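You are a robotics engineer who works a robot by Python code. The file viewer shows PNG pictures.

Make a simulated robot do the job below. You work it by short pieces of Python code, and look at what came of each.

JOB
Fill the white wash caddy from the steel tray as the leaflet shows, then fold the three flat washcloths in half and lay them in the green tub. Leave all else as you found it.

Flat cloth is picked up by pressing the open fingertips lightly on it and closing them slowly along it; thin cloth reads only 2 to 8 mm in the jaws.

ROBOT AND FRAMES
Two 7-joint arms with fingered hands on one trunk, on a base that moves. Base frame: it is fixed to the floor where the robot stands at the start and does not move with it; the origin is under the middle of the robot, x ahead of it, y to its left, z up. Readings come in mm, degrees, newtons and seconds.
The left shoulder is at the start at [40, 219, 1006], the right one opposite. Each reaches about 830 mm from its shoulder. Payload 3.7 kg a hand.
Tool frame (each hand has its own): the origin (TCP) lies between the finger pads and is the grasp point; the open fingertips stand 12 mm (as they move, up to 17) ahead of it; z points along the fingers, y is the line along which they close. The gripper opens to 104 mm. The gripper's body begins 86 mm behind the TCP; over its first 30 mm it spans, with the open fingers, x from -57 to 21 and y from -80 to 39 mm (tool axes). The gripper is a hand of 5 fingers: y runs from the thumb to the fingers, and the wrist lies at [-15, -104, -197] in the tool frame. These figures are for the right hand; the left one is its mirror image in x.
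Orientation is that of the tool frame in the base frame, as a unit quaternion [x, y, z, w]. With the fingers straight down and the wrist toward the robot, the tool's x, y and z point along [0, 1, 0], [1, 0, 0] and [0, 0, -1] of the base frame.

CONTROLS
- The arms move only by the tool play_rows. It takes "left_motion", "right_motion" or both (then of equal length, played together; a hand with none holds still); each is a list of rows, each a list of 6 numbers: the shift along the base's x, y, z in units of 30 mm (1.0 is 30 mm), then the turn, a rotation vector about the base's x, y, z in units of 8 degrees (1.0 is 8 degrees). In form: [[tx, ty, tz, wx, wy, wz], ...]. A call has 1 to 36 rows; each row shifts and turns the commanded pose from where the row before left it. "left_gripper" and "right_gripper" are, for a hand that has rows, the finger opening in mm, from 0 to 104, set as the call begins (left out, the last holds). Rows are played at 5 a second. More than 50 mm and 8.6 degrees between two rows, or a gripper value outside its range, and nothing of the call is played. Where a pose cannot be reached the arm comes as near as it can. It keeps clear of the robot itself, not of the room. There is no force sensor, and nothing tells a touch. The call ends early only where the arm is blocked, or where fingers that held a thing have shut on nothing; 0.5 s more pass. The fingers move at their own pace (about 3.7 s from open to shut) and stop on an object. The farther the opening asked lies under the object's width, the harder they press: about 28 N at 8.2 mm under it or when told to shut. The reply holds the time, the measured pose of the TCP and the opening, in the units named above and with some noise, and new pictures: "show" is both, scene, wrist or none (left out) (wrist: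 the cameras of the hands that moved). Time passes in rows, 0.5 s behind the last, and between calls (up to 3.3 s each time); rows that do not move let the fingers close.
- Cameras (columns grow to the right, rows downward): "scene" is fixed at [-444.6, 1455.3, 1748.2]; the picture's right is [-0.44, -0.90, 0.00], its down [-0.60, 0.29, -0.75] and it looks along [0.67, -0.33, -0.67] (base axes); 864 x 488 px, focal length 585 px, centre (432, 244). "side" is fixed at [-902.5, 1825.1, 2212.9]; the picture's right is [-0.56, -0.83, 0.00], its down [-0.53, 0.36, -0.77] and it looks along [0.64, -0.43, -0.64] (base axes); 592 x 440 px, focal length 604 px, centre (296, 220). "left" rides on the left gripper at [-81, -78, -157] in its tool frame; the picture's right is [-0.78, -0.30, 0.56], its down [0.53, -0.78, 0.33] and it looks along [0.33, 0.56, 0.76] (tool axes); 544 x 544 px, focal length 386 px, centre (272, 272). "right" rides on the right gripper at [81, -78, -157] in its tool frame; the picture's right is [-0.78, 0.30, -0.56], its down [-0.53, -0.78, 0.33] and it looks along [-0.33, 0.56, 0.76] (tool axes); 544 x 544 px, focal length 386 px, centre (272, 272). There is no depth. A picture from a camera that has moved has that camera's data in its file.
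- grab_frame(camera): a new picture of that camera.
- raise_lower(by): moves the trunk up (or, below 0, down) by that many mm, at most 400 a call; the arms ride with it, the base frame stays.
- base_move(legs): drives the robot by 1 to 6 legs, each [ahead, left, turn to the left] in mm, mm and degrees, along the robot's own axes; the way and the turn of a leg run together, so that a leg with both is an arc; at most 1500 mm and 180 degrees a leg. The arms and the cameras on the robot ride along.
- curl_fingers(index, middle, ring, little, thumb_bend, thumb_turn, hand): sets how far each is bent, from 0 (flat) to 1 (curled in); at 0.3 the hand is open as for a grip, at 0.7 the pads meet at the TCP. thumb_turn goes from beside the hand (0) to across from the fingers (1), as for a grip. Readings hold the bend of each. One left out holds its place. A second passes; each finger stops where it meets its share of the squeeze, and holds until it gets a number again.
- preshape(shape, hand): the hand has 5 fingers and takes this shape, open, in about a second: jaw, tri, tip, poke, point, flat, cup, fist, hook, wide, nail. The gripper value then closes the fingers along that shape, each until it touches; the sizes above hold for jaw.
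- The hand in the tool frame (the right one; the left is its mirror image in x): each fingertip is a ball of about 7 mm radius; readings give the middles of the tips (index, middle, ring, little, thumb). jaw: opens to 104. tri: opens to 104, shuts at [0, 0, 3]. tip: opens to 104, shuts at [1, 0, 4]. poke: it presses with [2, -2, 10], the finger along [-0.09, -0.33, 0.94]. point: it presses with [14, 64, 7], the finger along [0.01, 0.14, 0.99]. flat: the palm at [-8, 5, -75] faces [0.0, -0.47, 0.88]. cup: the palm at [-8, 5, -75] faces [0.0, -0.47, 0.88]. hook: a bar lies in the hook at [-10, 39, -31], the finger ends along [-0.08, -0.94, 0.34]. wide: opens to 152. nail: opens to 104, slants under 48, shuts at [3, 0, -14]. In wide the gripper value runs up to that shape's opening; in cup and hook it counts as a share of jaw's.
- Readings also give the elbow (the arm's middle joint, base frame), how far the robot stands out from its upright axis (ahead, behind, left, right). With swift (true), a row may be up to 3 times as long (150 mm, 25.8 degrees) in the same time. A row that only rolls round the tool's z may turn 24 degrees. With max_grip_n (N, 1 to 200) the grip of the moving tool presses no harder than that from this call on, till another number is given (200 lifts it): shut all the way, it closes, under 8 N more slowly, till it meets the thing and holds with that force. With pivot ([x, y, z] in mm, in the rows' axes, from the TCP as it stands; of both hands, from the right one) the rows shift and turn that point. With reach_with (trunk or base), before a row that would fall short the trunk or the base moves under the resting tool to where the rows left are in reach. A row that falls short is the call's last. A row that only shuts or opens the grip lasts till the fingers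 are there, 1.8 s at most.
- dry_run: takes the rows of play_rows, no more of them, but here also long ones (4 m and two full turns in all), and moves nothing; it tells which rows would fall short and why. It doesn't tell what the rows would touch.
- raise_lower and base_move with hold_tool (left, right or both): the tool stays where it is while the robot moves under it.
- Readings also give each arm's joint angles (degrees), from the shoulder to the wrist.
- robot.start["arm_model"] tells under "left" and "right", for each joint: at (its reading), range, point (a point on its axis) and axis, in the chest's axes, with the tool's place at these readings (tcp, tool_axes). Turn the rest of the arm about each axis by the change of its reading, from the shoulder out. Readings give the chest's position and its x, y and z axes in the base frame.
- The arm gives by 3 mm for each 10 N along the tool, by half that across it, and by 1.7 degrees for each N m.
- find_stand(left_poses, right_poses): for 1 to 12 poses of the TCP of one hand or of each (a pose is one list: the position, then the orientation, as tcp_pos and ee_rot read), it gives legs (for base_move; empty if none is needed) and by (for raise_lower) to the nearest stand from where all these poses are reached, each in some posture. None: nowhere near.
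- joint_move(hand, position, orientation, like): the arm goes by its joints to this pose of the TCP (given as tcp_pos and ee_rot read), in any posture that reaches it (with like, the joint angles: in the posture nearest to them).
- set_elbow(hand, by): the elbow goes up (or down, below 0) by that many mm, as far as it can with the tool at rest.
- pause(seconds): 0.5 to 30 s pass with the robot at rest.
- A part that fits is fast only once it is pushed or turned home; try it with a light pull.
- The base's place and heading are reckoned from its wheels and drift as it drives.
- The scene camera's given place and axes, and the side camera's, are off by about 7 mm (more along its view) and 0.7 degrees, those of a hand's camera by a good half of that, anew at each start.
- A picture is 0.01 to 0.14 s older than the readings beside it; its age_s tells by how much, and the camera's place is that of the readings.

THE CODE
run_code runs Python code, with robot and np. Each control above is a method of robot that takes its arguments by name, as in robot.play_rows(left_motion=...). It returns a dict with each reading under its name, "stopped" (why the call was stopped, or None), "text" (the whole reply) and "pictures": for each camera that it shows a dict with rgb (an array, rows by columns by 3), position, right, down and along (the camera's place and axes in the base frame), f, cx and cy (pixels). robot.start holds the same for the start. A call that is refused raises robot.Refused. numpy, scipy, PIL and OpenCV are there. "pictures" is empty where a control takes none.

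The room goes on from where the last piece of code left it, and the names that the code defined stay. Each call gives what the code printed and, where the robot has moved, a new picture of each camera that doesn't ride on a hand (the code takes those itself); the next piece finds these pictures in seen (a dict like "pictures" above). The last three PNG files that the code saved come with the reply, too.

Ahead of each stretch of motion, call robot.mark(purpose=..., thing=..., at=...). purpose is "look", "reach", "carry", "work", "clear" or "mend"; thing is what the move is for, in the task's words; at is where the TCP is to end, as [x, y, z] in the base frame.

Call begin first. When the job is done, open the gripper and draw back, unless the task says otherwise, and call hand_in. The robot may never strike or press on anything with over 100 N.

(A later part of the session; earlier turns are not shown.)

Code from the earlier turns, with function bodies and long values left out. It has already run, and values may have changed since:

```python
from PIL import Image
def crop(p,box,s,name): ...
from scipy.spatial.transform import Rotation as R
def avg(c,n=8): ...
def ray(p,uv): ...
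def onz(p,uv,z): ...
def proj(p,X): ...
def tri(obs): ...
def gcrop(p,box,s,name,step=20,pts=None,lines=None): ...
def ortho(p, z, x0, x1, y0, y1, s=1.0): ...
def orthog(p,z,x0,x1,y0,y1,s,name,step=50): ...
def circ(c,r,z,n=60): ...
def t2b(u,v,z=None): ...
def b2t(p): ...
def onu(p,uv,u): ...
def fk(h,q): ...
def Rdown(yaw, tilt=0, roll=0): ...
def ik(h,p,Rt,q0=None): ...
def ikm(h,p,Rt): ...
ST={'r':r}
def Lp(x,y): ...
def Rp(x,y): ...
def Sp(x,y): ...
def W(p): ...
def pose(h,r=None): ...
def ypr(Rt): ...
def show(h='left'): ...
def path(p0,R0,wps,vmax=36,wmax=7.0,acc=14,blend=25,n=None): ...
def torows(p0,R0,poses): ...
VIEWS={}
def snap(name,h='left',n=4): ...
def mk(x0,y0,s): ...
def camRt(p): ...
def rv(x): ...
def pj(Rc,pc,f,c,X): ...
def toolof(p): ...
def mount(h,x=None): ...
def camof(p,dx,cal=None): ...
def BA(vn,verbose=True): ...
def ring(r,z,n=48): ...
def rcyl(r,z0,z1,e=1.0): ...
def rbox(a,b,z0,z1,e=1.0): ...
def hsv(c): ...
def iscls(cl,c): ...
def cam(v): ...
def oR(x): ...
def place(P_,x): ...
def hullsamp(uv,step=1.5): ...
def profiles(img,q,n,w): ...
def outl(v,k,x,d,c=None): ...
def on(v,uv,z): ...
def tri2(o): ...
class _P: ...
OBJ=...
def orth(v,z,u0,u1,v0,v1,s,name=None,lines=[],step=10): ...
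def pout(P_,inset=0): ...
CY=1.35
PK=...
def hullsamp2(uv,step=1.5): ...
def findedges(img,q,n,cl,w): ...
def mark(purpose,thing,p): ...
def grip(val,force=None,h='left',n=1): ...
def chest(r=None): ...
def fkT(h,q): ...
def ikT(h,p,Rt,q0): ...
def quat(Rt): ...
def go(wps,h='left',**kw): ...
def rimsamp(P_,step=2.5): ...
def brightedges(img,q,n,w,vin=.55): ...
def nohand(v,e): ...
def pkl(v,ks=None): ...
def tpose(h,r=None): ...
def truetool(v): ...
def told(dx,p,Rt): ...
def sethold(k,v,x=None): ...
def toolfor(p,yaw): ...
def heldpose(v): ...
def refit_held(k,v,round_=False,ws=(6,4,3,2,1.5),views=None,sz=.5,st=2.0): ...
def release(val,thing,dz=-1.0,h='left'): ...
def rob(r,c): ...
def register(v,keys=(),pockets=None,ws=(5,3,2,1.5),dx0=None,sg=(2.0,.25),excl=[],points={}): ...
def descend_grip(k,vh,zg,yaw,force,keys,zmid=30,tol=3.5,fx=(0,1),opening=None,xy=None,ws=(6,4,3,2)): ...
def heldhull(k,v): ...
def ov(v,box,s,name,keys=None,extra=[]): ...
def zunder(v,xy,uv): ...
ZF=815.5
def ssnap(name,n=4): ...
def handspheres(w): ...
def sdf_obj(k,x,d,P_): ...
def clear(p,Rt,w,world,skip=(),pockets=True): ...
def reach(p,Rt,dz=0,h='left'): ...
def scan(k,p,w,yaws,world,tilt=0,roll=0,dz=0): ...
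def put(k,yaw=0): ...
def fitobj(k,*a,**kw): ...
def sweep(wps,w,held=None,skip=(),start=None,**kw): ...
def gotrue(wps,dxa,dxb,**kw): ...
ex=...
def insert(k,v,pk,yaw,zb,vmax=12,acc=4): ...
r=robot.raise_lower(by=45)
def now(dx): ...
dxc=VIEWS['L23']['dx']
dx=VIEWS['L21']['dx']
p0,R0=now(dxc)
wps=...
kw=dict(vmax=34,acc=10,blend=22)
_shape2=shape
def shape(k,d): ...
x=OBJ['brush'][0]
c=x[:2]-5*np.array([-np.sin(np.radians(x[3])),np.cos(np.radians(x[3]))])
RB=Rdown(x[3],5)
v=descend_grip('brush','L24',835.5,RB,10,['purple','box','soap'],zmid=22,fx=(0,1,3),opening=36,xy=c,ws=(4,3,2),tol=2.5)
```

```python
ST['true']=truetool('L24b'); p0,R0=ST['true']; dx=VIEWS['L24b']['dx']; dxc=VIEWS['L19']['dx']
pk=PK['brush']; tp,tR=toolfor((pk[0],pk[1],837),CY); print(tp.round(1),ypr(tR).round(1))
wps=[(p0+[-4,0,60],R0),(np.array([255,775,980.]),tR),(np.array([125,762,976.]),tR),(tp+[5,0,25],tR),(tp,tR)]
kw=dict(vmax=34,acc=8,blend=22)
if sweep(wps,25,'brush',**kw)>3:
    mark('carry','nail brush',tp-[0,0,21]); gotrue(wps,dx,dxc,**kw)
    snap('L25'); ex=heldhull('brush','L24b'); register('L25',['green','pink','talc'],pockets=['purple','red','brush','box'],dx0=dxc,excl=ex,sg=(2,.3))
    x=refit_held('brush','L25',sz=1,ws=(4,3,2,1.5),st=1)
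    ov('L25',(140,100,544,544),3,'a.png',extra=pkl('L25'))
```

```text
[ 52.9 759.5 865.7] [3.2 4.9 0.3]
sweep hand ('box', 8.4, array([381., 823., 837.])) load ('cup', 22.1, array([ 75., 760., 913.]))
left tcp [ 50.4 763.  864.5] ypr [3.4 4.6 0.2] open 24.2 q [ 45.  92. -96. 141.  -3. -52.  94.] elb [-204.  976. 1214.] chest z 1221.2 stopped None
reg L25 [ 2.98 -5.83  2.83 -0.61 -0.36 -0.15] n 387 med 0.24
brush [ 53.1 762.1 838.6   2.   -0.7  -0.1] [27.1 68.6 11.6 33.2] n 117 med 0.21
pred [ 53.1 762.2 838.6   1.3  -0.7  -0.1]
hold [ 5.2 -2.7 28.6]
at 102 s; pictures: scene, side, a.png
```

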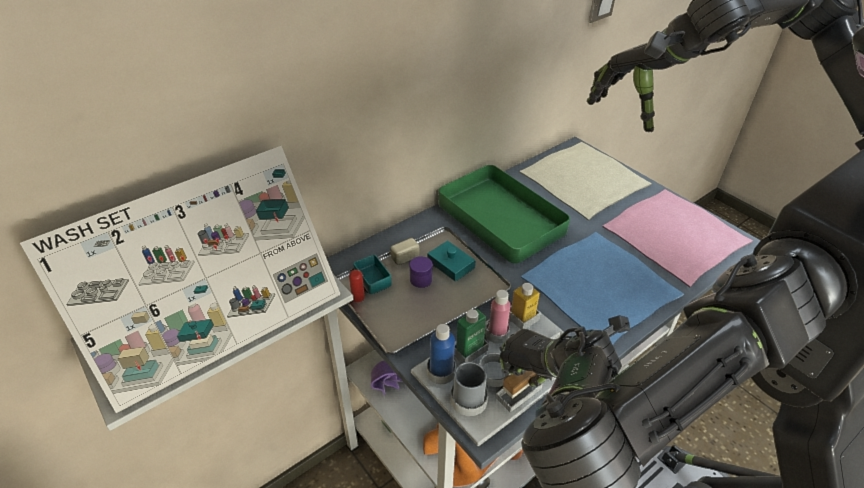

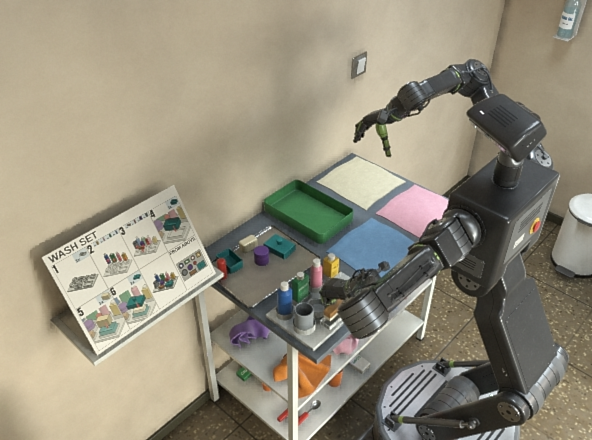

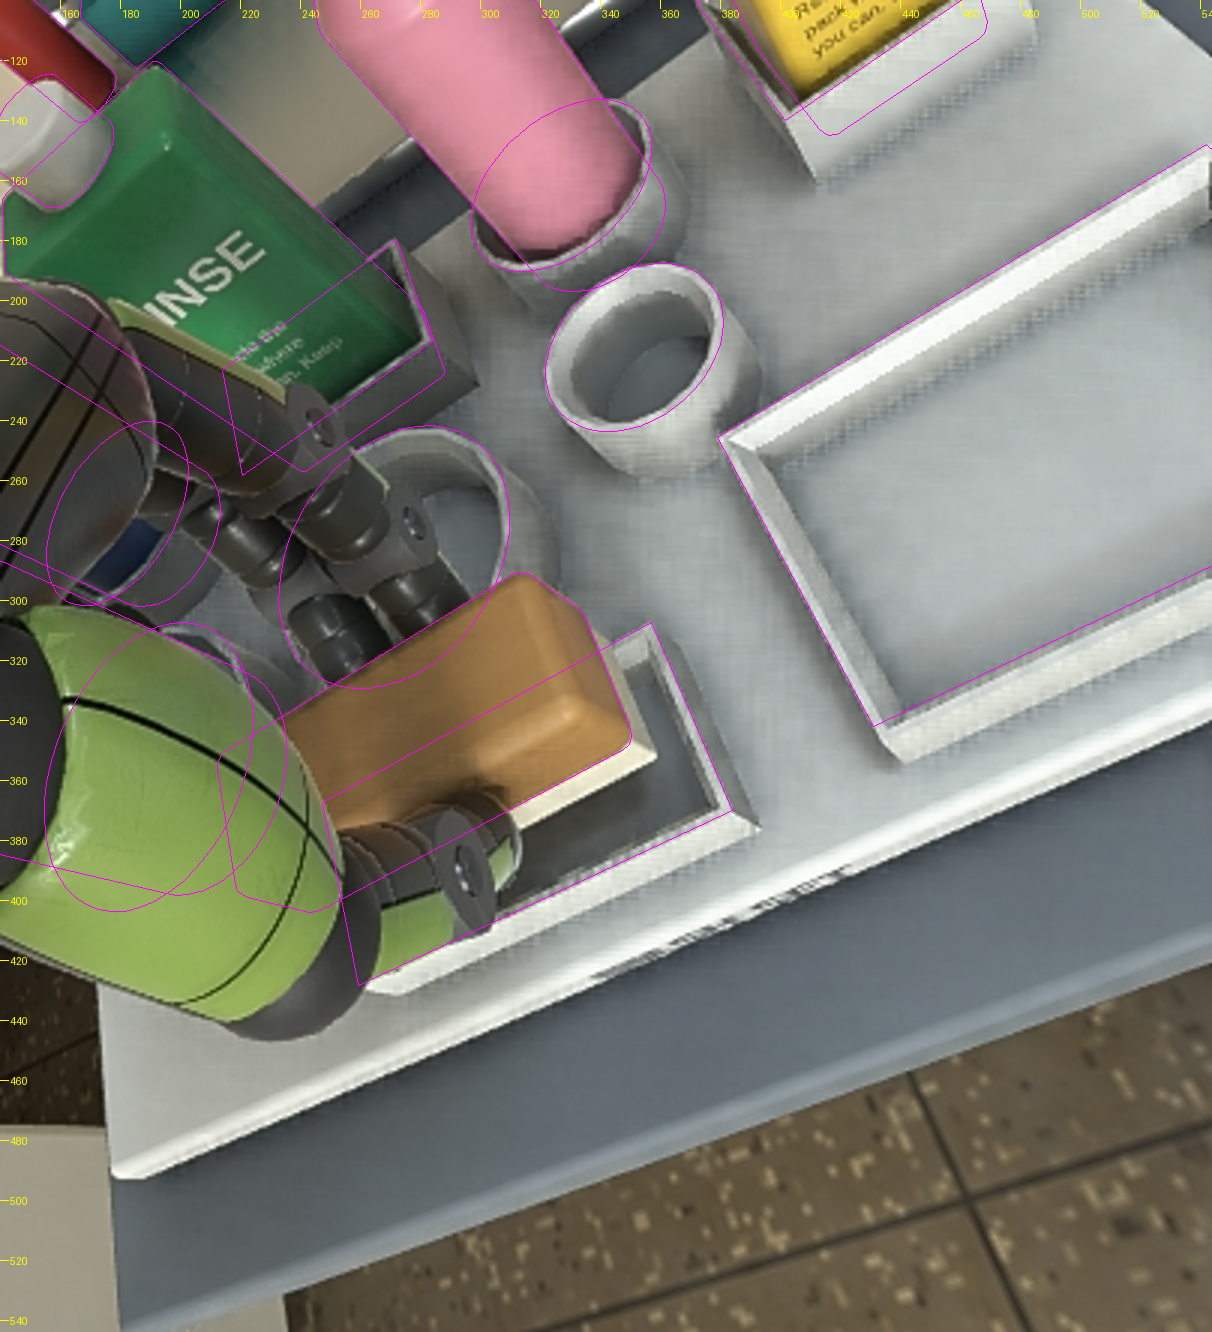

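```python
x=OBJ['brush'][0]; print(((on('L25',(358.7,351.7),x[2])-x[:3])@oR(x)).round(1))
insert('brush','L25',PK['brush'],CY,ZF+.5)
snap('L26'); register('L26',['green','pink','talc'],pockets=['purple','red','brush','box'],dx0=VIEWS['L25']['dx'],excl=ex,sg=(1.5,.3))
OBJ['brush']=(heldpose('L26'),OBJ['brush'][1]); print(OBJ['brush'][0].round(1))
ov('L26',(140,170,544,544),3,'a.png',extra=pkl('L26'))
```

```text
[-10.6 -32.   -0.4]
left tcp [ 49.7 766.5 841.8] ypr [3.2 4.4 0.9] open 24.2 q [ 43.  89. -97. 138.  -7. -52.  97.] elb [-194.  975. 1202.] chest z 1221.2 stopped None
reg L26 [ 3.12 -6.16  2.74 -0.73 -0.37 -0.09] n 348 med 0.21
[ 52.7 765.7 815.8   1.9  -0.1   0. ]
at 103 s; pictures: scene, side, a.png
```

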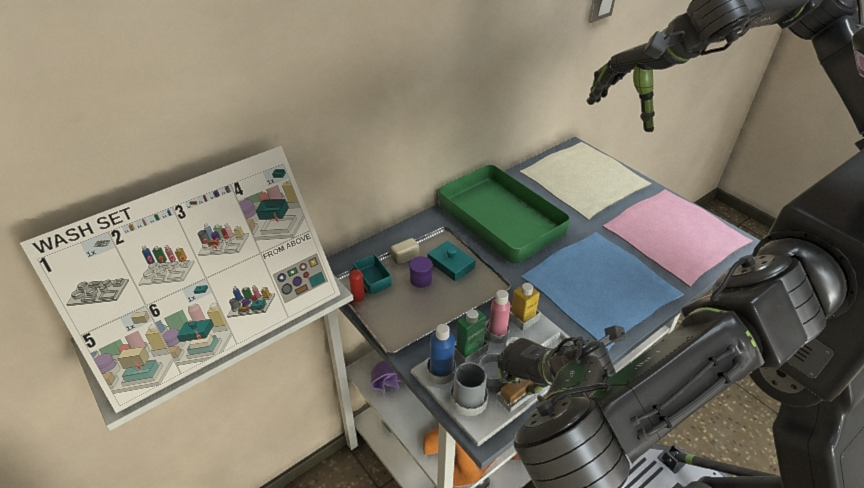

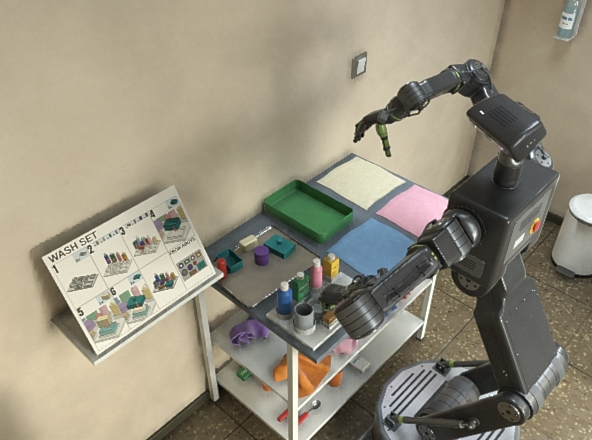

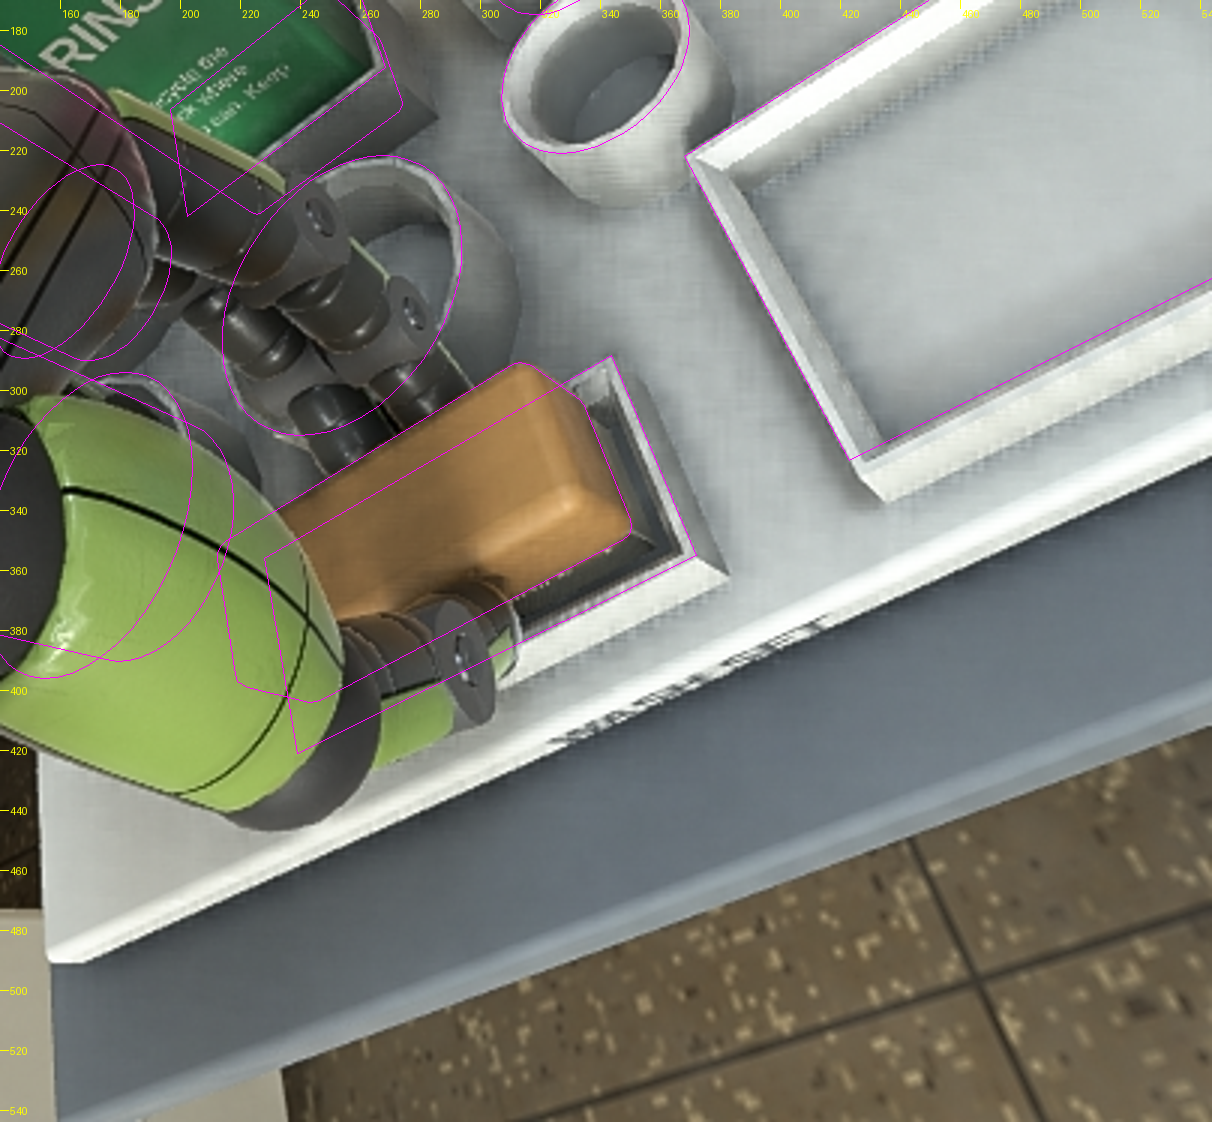

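```python
PK['box']=[69.6,652.9,827,65.4,91.5,CY]
release(35,'nail brush',dz=0)
OBJ['brush']=(np.array([52.5,765.4,816,1.6,0,0]),OBJ['brush'][1])
dxc=VIEWS['L26']['dx']; dx=VIEWS['L24']['dx']; p0,R0=now(dxc); x=OBJ['purple'][0]
RP=Rdown(42,4)
mark('reach','purple jar',(x[0],x[1],851))
wps=[(p0+[3,0,36],R0),(np.array([112,755,958.]),Rdown(10,4)),(np.array([255,742,962.]),Rdown(30,4)),(np.array([x[0]-12,x[1],915.]),RP),(np.array([x[0]-4,x[1]-2,895.]),RP)]
kw=dict(vmax=34,acc=8,blend=20)
if sweep(wps,50,skip=['brush'],**kw)>-3:
    gotrue(wps,dxc,dx,grip=44,**kw)
    snap('L27'); register('L27',['purple','soap','box','red'],pockets=[],dx0=dx,sg=(3,.4),ws=(8,5,3,2,1.5))
    OBJ['purple']=fitobj('purple',*OBJ['purple'],['L27'],[0,1],ws=(4,3,2),maskf=nohand)
    ov('L27',(0,0,544,544),2,'a.png')
```

```text
left tcp [ 49.4 765.9 842. ] ypr [3.2 4.4 0.9] open 34.5 q [ 43.  89. -97. 138.  -7. -52.  97.] elb [-194.  975. 1202.] chest z 1221.2 stopped None
sweep hand ('p_purple', 2.8, array([ 53., 760., 847.])) load ('', 99, None)
left tcp [393.6 736.6 889.8] ypr [41.8  4.1  0.6] open 43.3 q [ 69.  34. -80.  71.  33. -76.  86.] elb [  48.  820. 1127.] chest z 1220.6 stopped None
reg L27 [ 2.7  -5.59  4.83 -0.56  0.04 -0.74] n 184 med 0.39
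purple [400. 733. 806.   0.   0.   0.] [24.9 49.9] n 129 med 0.25
at 108 s; pictures: scene, side, a.png
```

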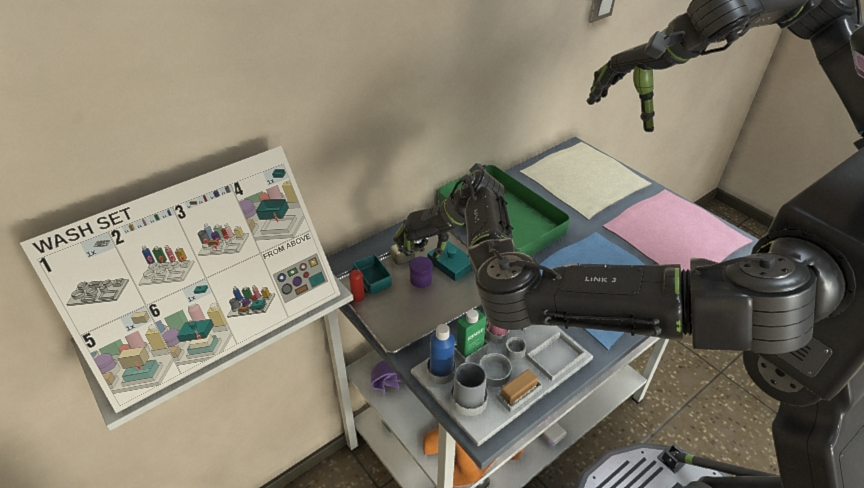

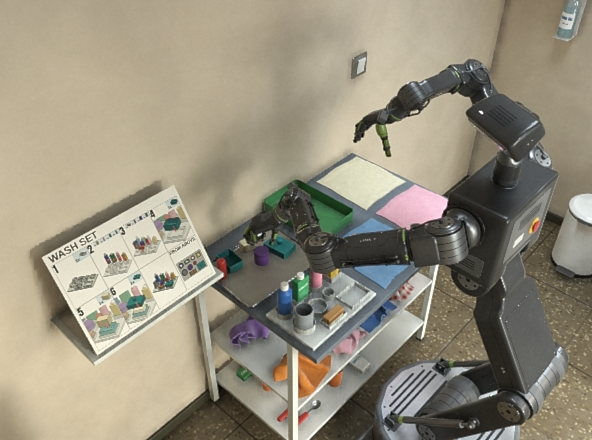

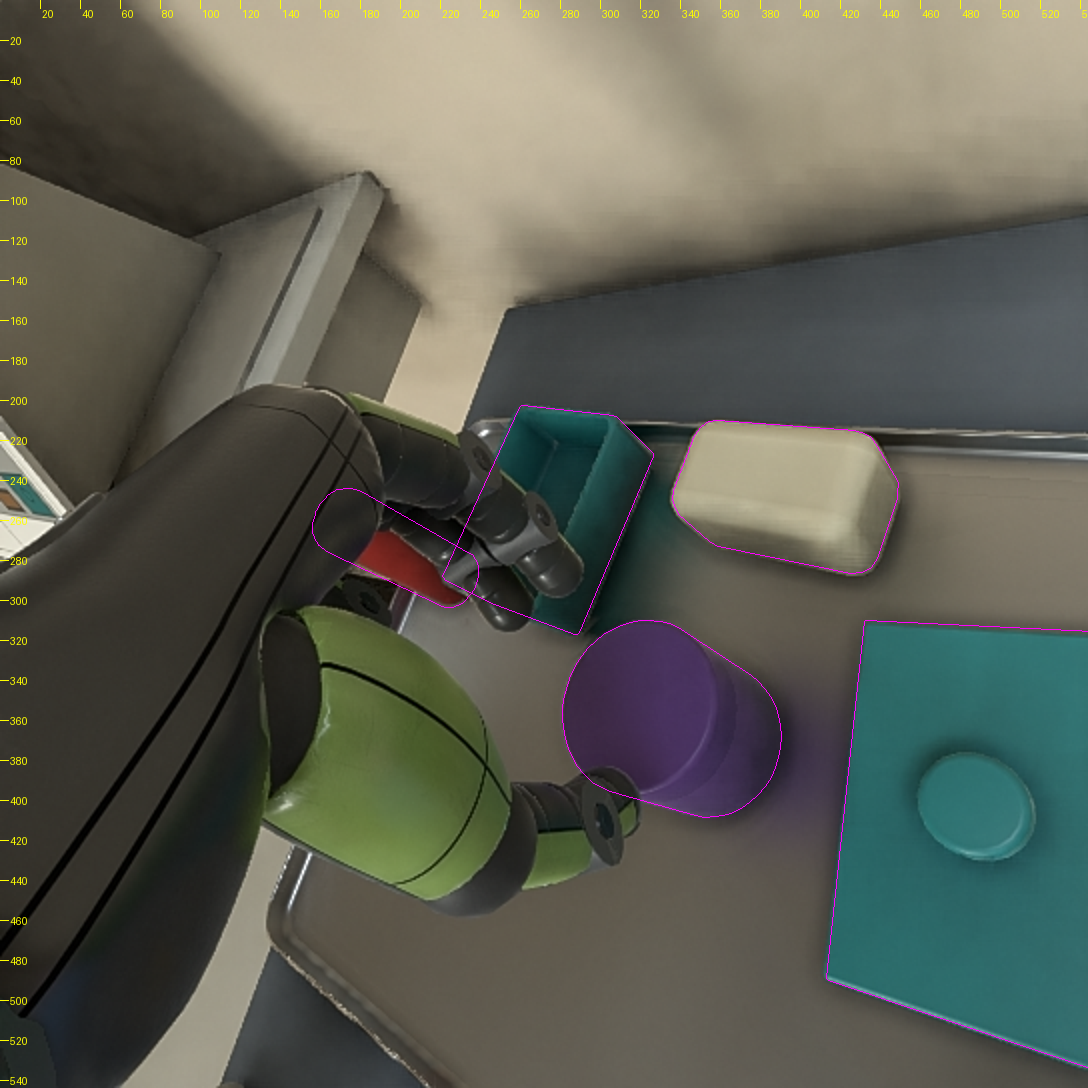

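```python
def descend_grip(k,vh,zg,yaw,force,keys,zmid=30,tol=3.5,fx=(0,1),opening=None,xy=None,ws=(6,4,3,2),vmax=20,acc=8):
    dx=VIEWS[vh]['dx']; x=OBJ[k][0]; c=x[:2] if xy is None else xy; G=(c[0],c[1],zg); Rt=Rdown(yaw) if np.isscalar(yaw) else yaw
    go([told(dx,(c[0],c[1],zg+zmid),Rt),told(dx,G,None)],vmax=vmax,acc=acc,blend=8,grip=opening)
    v=vh+'a'; snap(v,n=2); register(v,keys,pockets=[],dx0=dx,sg=(1,.2))
    xx,_=fitobj(k,*OBJ[k],[v],fx,ws=ws)
    pt,Rt=truetool(v); off=Rt.T@(np.r_[xx[:2]+(c-x[:2]),pt[2]]-pt); print('in tool',off.round(1))
    if np.abs(off).max()>tol: raise RuntimeError('not centred')
    grip(0,force); v2=vh+'b'; snap(v2,n=3); VIEWS[v2]['dx']=VIEWS[v]['dx']
    xx,_=fitobj(k,xx,OBJ[k][1],[v2],fx,ws=ws); OBJ[k]=(xx,OBJ[k][1]); sethold(k,v2); return v2
v=descend_grip('purple','L27',850,RP,12,['purple','box','soap'],zmid=28,opening=66,ws=(4,3,2),vmax=8,acc=3)
ov(v,(180,200,544,544),3,'a.png')
```

```text
left tcp [397.  738.7 845.4] ypr [43.2  4.4  0.2] open 66.0 q [ 66.  31. -82.  64.  31. -71.  89.] elb [  50.  806. 1109.] chest z 1220.6 stopped None
reg L27a [ 3.1  -5.63  4.27 -0.59  0.06 -0.69] n 171 med 0.54
purple [400.3 732.8 806.    0.    0.    0. ] [24.9 49.9] n 114 med 0.25
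in tool [-0.2 -0.1 -0. ]
left tcp [397.1 738.6 845.7] ypr [43.2  4.4  0.2] open 40.7 q [ 66.  31. -82.  64.  31. -71.  89.] elb [  50.  806. 1109.] chest z 1220.6 stopped None
[[-9.4, 26.7, 3.5], [9.3, 26.9, 3.4], [25.3, -7.0, -60.7], [35.7, -7.8, -66.9], [-0.3, -30.5, 2.7]]
purple [400.1 733.2 806.    0.    0.    0. ] [24.9 49.9] n 99 med 0.31
hold [ 0.5 -3.2 43.9]
at 112 s; pictures: scene, side, a.png
```

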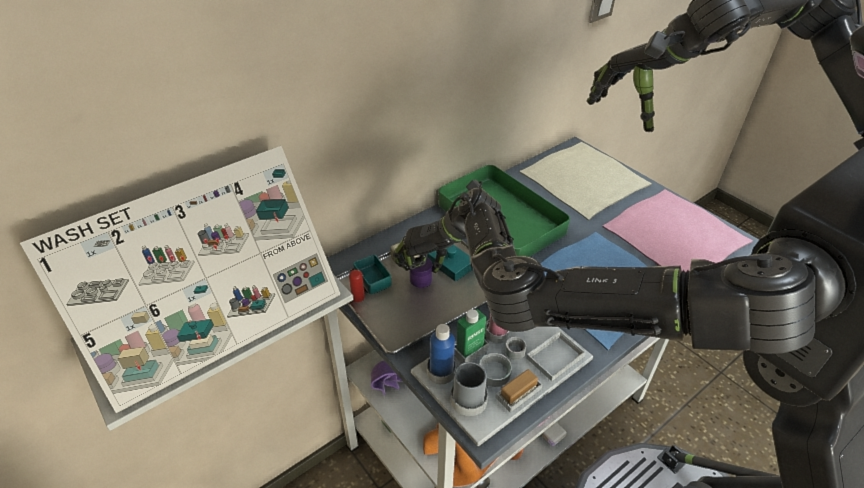

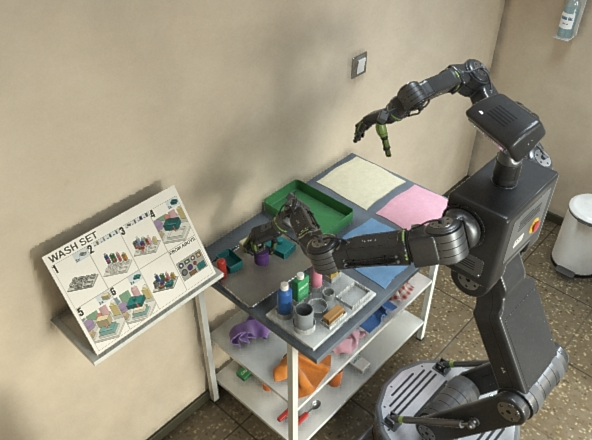

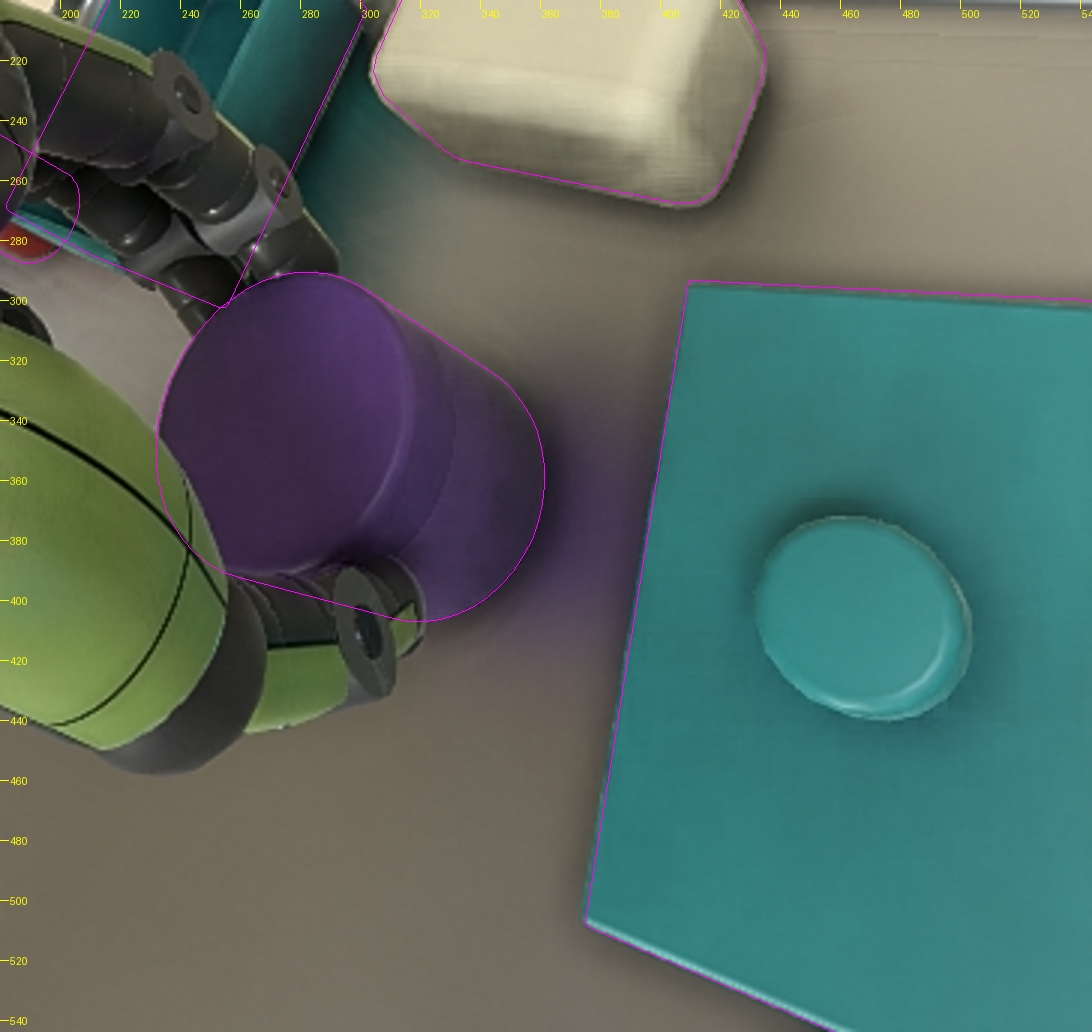

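```python
ST['true']=truetool('L27b'); p0,R0=ST['true']; dx=VIEWS['L27b']['dx']; dxc=VIEWS['L19']['dx']+[0,-1,0,-.4,0,0]
pk=PK['purple']; YP=14; tp,tR=toolfor((pk[0],pk[1],845),YP); print(tp.round(1),ypr(tR).round(1), clear(tp-[0,0,29],tR,58,OBJ,['purple']),reach(tp,tR))
wps=[(p0+[-4,0,60],R0),(np.array([260,755,994.]),tR),(np.array([118,770,994.]),tR),(tp+[0,0,45],tR),(tp,tR)]
kw=dict(vmax=34,acc=8,blend=22)
if sweep(wps,41,'purple',**kw)>3:
    mark('carry','purple jar',tp-[0,0,29]); gotrue(wps,dx,dxc,**kw)
    snap('L28'); ex=heldhull('purple','L27b'); register('L28',['green','pink','brush','blue'],pockets=['red','cup','purple','green','pink','box'],dx0=dxc,excl=ex,sg=(2,.3))
    x=refit_held('purple','L28',round_=True,sz=1,ws=(4,3,2,1.5),st=1)
    ov('L28',(140,100,544,544),3,'a.png',extra=pkl('L28'))
```

```text
[113.  771.4 889. ] [56.6  4.  -0.2] ('cup', 10.3) (array([  56.,   67.,  -87.,  133.,   28., -103.,  125.]), np.float64(0.0), 11)
sweep hand ('green', 14.1, array([113., 771., 889.])) load ('green', 21.3, array([206., 761., 994.]))
left tcp [110.  776.2 885.9] ypr [57.   4.5  0.6] open 41.1 q [  55.   66.  -86.  133.   27. -104.  124.] elb [ -90.  941. 1139.] chest z 1220.4 stopped None
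reg L28 [ 3.05 -4.15  1.84 -1.03 -0.46 -0.38] n 389 med 0.38
purple [114.1 772.2 842.   14.1  -4.4  -0.7] [24.9 49.9] n 140 med 0.29
pred [113.1 772.4 843.8  14.1  -0.1  -0.2]
hold [-0.5 -2.9 45.7]
at 116 s; pictures: scene, side, a.png
```

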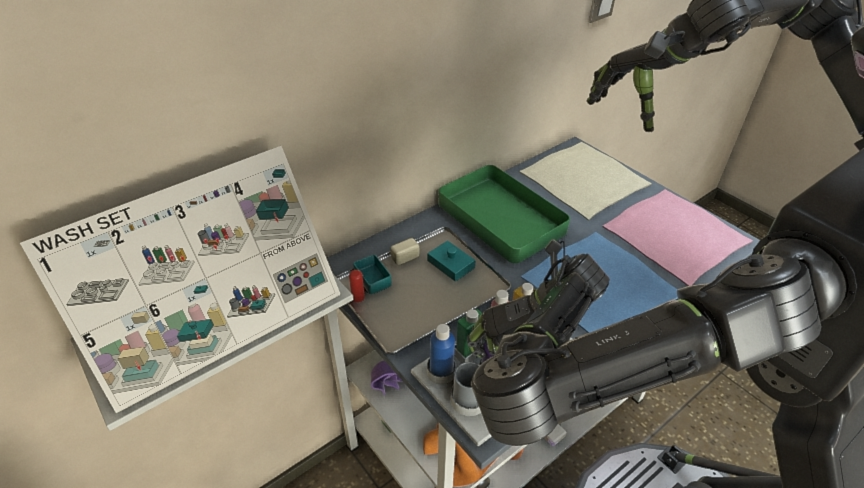

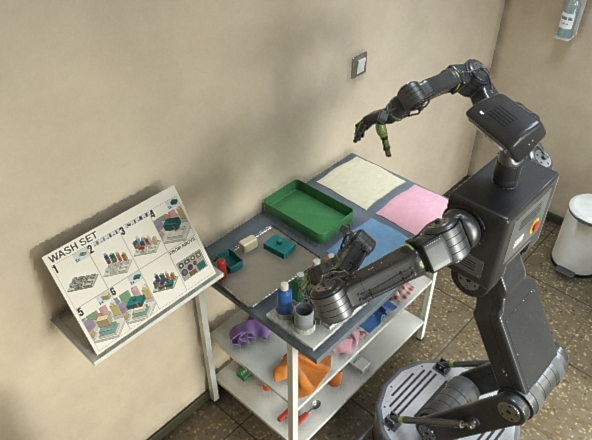

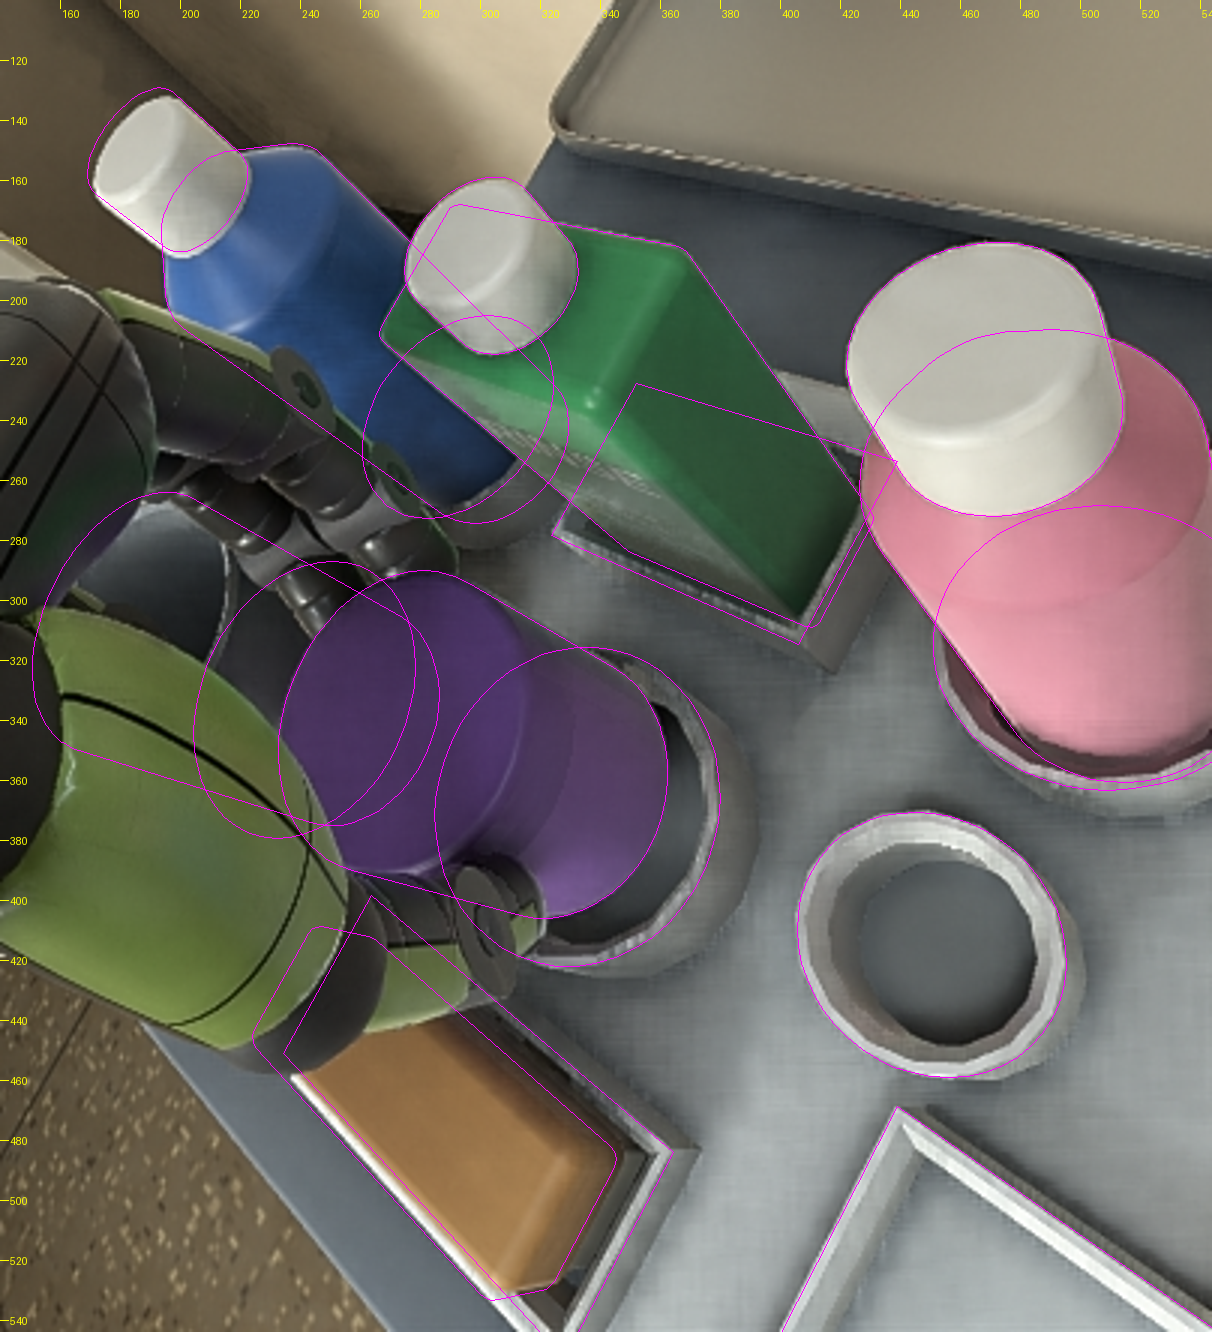

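```python
h28=ST['hold']
xg=np.array([400.1,733.2,806,0,0,0.]); sethold('purple','L27b',xg); hg=ST['hold']
refit_held('purple','L27b',round_=True,sz=1,ws=(4,3,2,1.5),st=1); h27=ST['hold']
dR=h28[1]@h27[1].T; print('change in hand',(h28[0]-h27[0]).round(1),R.from_matrix(dR).as_rotvec(degrees=True).round(1))
ST['hold']=(hg[0]+h28[0]-h27[0],dR@hg[1]); OBJ['purple']=(heldpose('L28'),OBJ['purple'][1]); print(OBJ['purple'][0].round(1))
Image.fromarray(np.hstack([np.array(gcrop(VIEWS[v],(220,270,390,430),4.5,None)) for v in('L27b','L28')])).save('a.png')
```

```text
hold [ 0.5 -3.1 43.9]
purple [399.9 733.9 804.2   0.   -1.8   0.8] [24.9 49.9] n 112 med 0.16
pred [400.1 733.2 806.    0.    0.    0. ]
hold [ 1.1 -2.9 45.8]
change in hand [-1.6 -0.  -0.1] [ 0.6 -2.7 -0.2]
[114.5 771.5 843.8  14.1  -2.6  -1.5]
at 116 s; pictures: a.png
```

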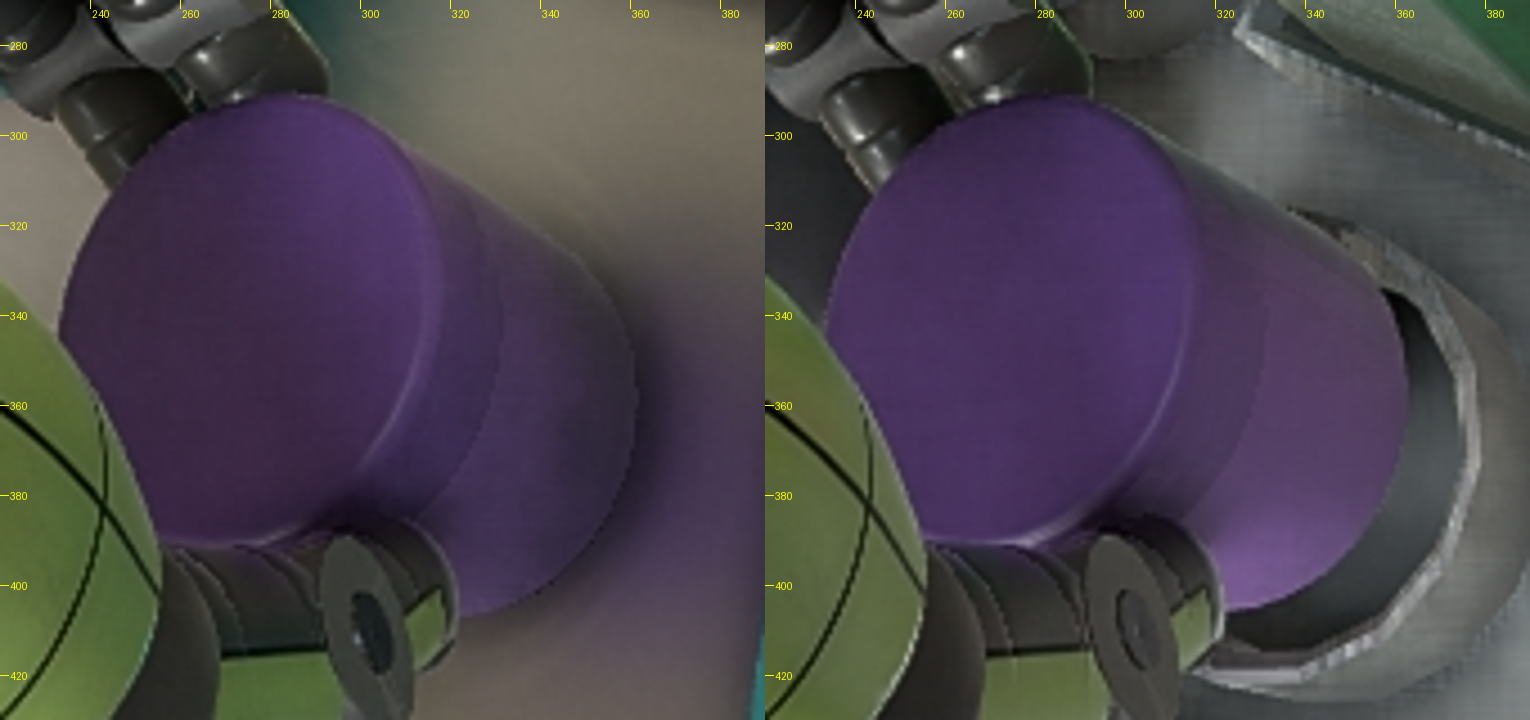

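```python
tp,tR=toolfor((pk[0],pk[1],816),YP); print(ypr(tR).round(1),clear(tp,tR,42,OBJ,['purple']),clear(tp,tR,60,OBJ,['purple']))
insert('purple','L28',PK['purple'],YP,ZF+.5)
snap('L29'); register('L29',['green','pink'],pockets=['red','cup','purple','green','pink','box','brush'],dx0=VIEWS['L28']['dx'],excl=ex,sg=(1.5,.3))
OBJ['purple']=(heldpose('L29'),OBJ['purple'][1]); print(OBJ['purple'][0].round(1))
ov('L29',(140,170,544,544),3,'a.png',extra=pkl('L29'))
```

```text
[56.4  4.6  2.6] ('p_purple', 10.7) ('green', 9.3)
left tcp [110.5 775.1 858.1] ypr [56.8  4.8  3.4] open 41.1 q [  53.   63.  -87.  128.   25. -105.  124.] elb [ -79.  932. 1123.] chest z 1220.4 stopped None
reg L29 [ 3.16 -4.69  1.88 -1.11 -0.54 -0.19] n 401 med 0.42
[113.5 771.2 815.9  14.2  -0.3   0.1]
at 117 s; pictures: scene, side, a.png
```

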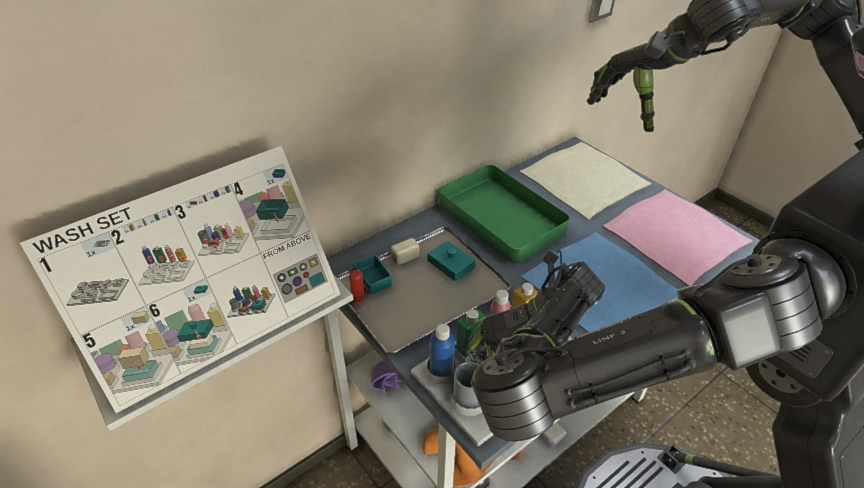

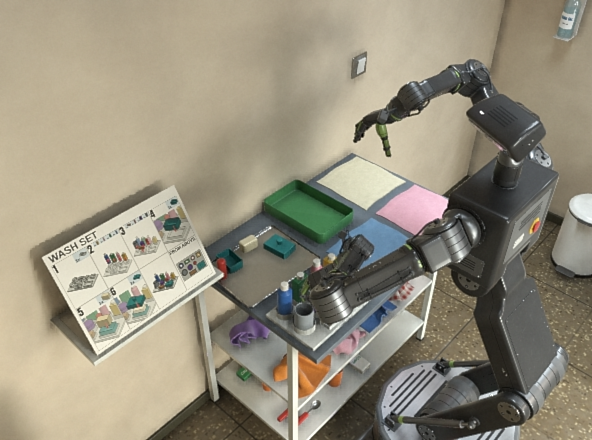

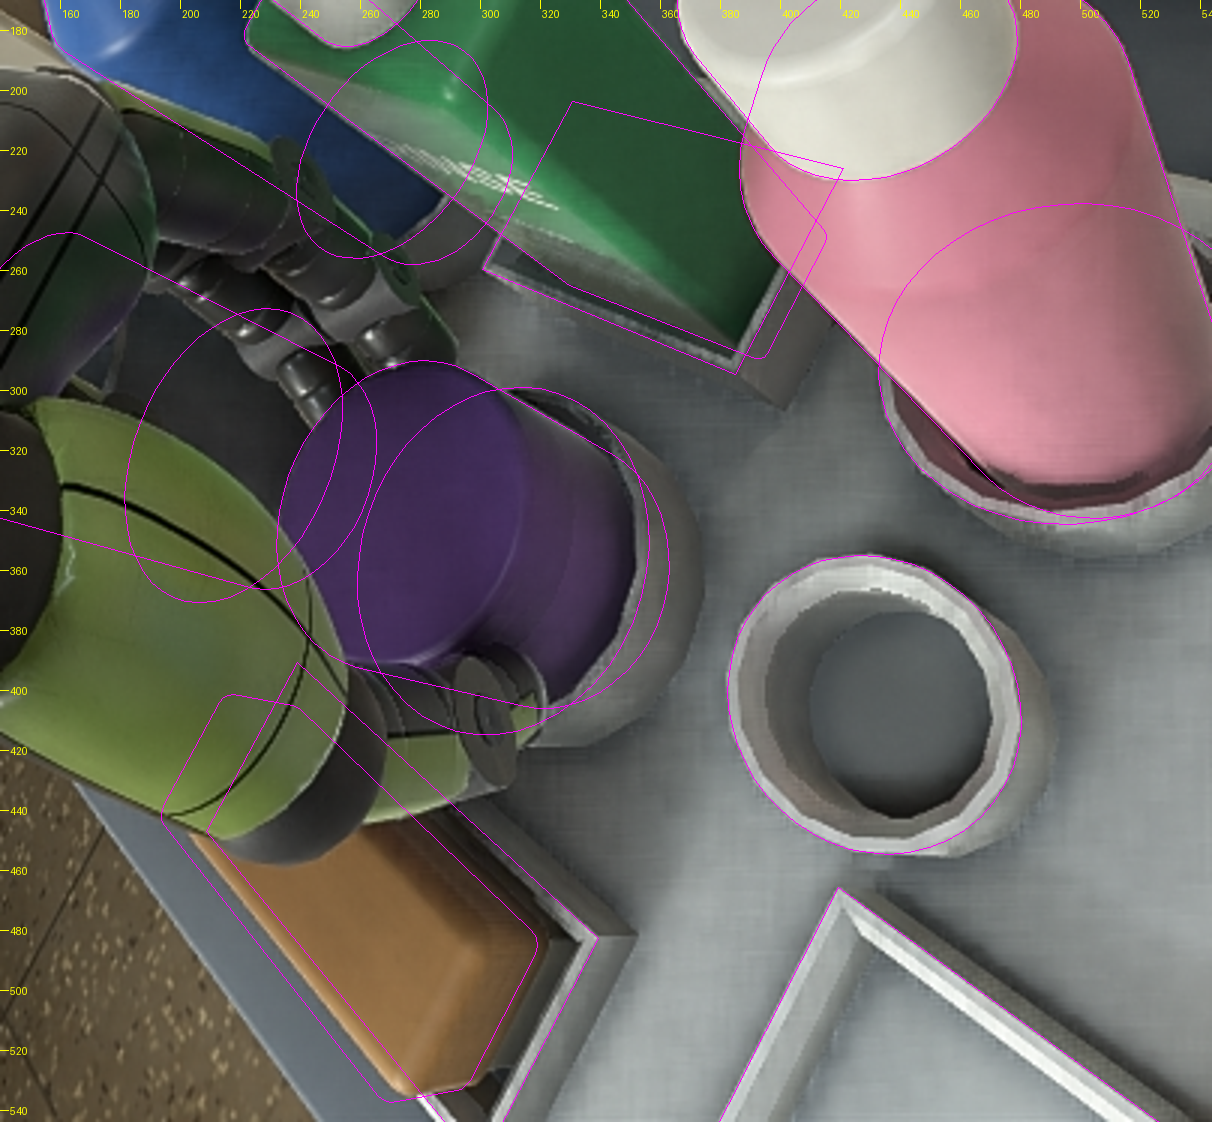

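```python
OBJ['purple']=(np.array([113,771.3,816,0,0,0]),OBJ['purple'][1])
for yaw,t,ro in[(10,0,0),(10,4,0),(10,4,6),(20,4,6),(15,6,8),(5,6,8)]:
    Rt=Rdown(yaw,t,ro); print(yaw,t,ro,[clear(np.array([437,873,z]),Rt,42,OBJ,['red']) for z in(871.,905.,940.)],reach((434,879,866),Rt),'| place',[clear(np.array([125.8,705.6,881]),Rdown(y,t,ro),36,OBJ,['red']) for y in(55,65,75)],reach((123,710,880),Rdown(65,t,ro)))
```

```text
10 0 0 [('leaf', 12.9), ('leaf', 8.9), ('leaf', 4.5)] (array([ 62.,  32., -44.,  31.,  52., -47.,   1.]), np.float64(0.0), 29) | place [('pink', 10.3), ('green', 10.7), ('purple', 12.1)] (array([  75.,   52., -105.,  127.,   45., -105.,  145.]), np.float64(0.0), 10)
10 4 0 [('leaf', 11.4), ('leaf', 10.0), ('leaf', 5.1)] (array([ 58.,  35., -44.,  39.,  50., -44.,   7.]), np.float64(0.0), 37) | place [('pink', 10.1), ('green', 12.8), ('purple', 13.0)] (array([  77.,   49., -109.,  127.,   44., -108.,  148.]), np.float64(0.0), 7)
10 4 6 [('leaf', 20.8), ('leaf', 16.9), ('leaf', 13.9)] (array([ 58.,  35., -47.,  42.,  42., -46.,  13.]), np.float64(0.0), 40) | place [('pink', 8.0), ('green', 11.8), ('green', 13.0)] (array([  84.,   44., -116.,  123.,   53., -106.,  148.]), np.float64(0.0), 9)
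20 4 6 [('shelf', 19.8), ('leaf', 13.4), ('leaf', 13.7)] (array([ 59.,  34., -50.,  42.,  34., -50.,  29.]), np.float64(0.0), 40) | place [('pink', 8.0), ('green', 11.8), ('green', 13.0)] (array([  84.,   44., -116.,  123.,   53., -106.,  148.]), np.float64(0.0), 9)
15 6 8 [('shelf', 23.6), ('leaf', 17.5), ('leaf', 17.7)] (array([ 57.,  35., -49.,  46.,  33., -47.,  25.]), np.float64(0.0), 44) | place [('pink', 7.3), ('green', 12.7), ('green', 13.3)] (array([  86.,   41., -119.,  121.,   56., -106.,  150.]), np.float64(0.0), 9)
5 6 8 [('leaf', 23.6), ('leaf', 20.8), ('leaf', 18.5)] (array([ 56.,  36., -45.,  45.,  42., -44.,   8.]), np.float64(0.0), 43) | place [('pink', 7.3), ('green', 12.7), ('green', 13.3)] (array([  86.,   41., -119.,  121.,   56., -106.,  150.]), np.float64(0.0), 9)
at 117 s; pictures: none, as the robot has not moved
```

```python
release(58,'purple jar',dz=0)
dxc=VIEWS['L29']['dx']; dx=VIEWS['L24']['dx']; p0,R0=now(dxc); x=OBJ['red'][0]
RR=Rdown(10,3,6)
mark('reach','red stick',(x[0],x[1],871))
wps=[(p0+[-2,0,102],R0),(np.array([200,778,968.]),Rdown(40,4,4)),(np.array([380,850,945.]),RR),(np.array([x[0]-5,x[1]-3,912.]),RR)]
kw=dict(vmax=34,acc=9,blend=20)
if sweep(wps,58,skip=['purple'],**kw)>3:
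    gotrue(wps,dxc,dx,**kw)
    snap('L30'); register('L30',['soap','box','red'],pockets=[],dx0=dx,sg=(2,.3),ws=(8,5,3,2,1.5))
    OBJ['red']=fitobj('red',*OBJ['red'],['L30'],[0,1],ws=(4,3,2),maskf=nohand)
    ov('L30',(0,0,544,544),2,'a.png')
```

```text
left tcp [110.6 775.2 858.6] ypr [56.7  4.8  3.4] open 59.0 q [  53.   63.  -87.  128.   25. -105.  124.] elb [ -79.  932. 1124.] chest z 1220.4 stopped None
sweep hand ('green', 9.2, array([114., 770., 863.])) load ('', 99, None)
left tcp [429.  875.1 907.4] ypr [10.3  2.9  6.6] open 59.2 q [ 72.  43. -78.  51.  57. -46.  26.] elb [  25.  861. 1149.] chest z 1219.1 stopped None
reg L30 [ 2.95 -6.28  4.6  -0.47 -0.23 -0.32] n 194 med 0.41
red [437.1 872.8 806.    0.    0.    0. ] [13.7 76.4  8.5] n 136 med 0.48
at 122 s; pictures: scene, side, a.png
```

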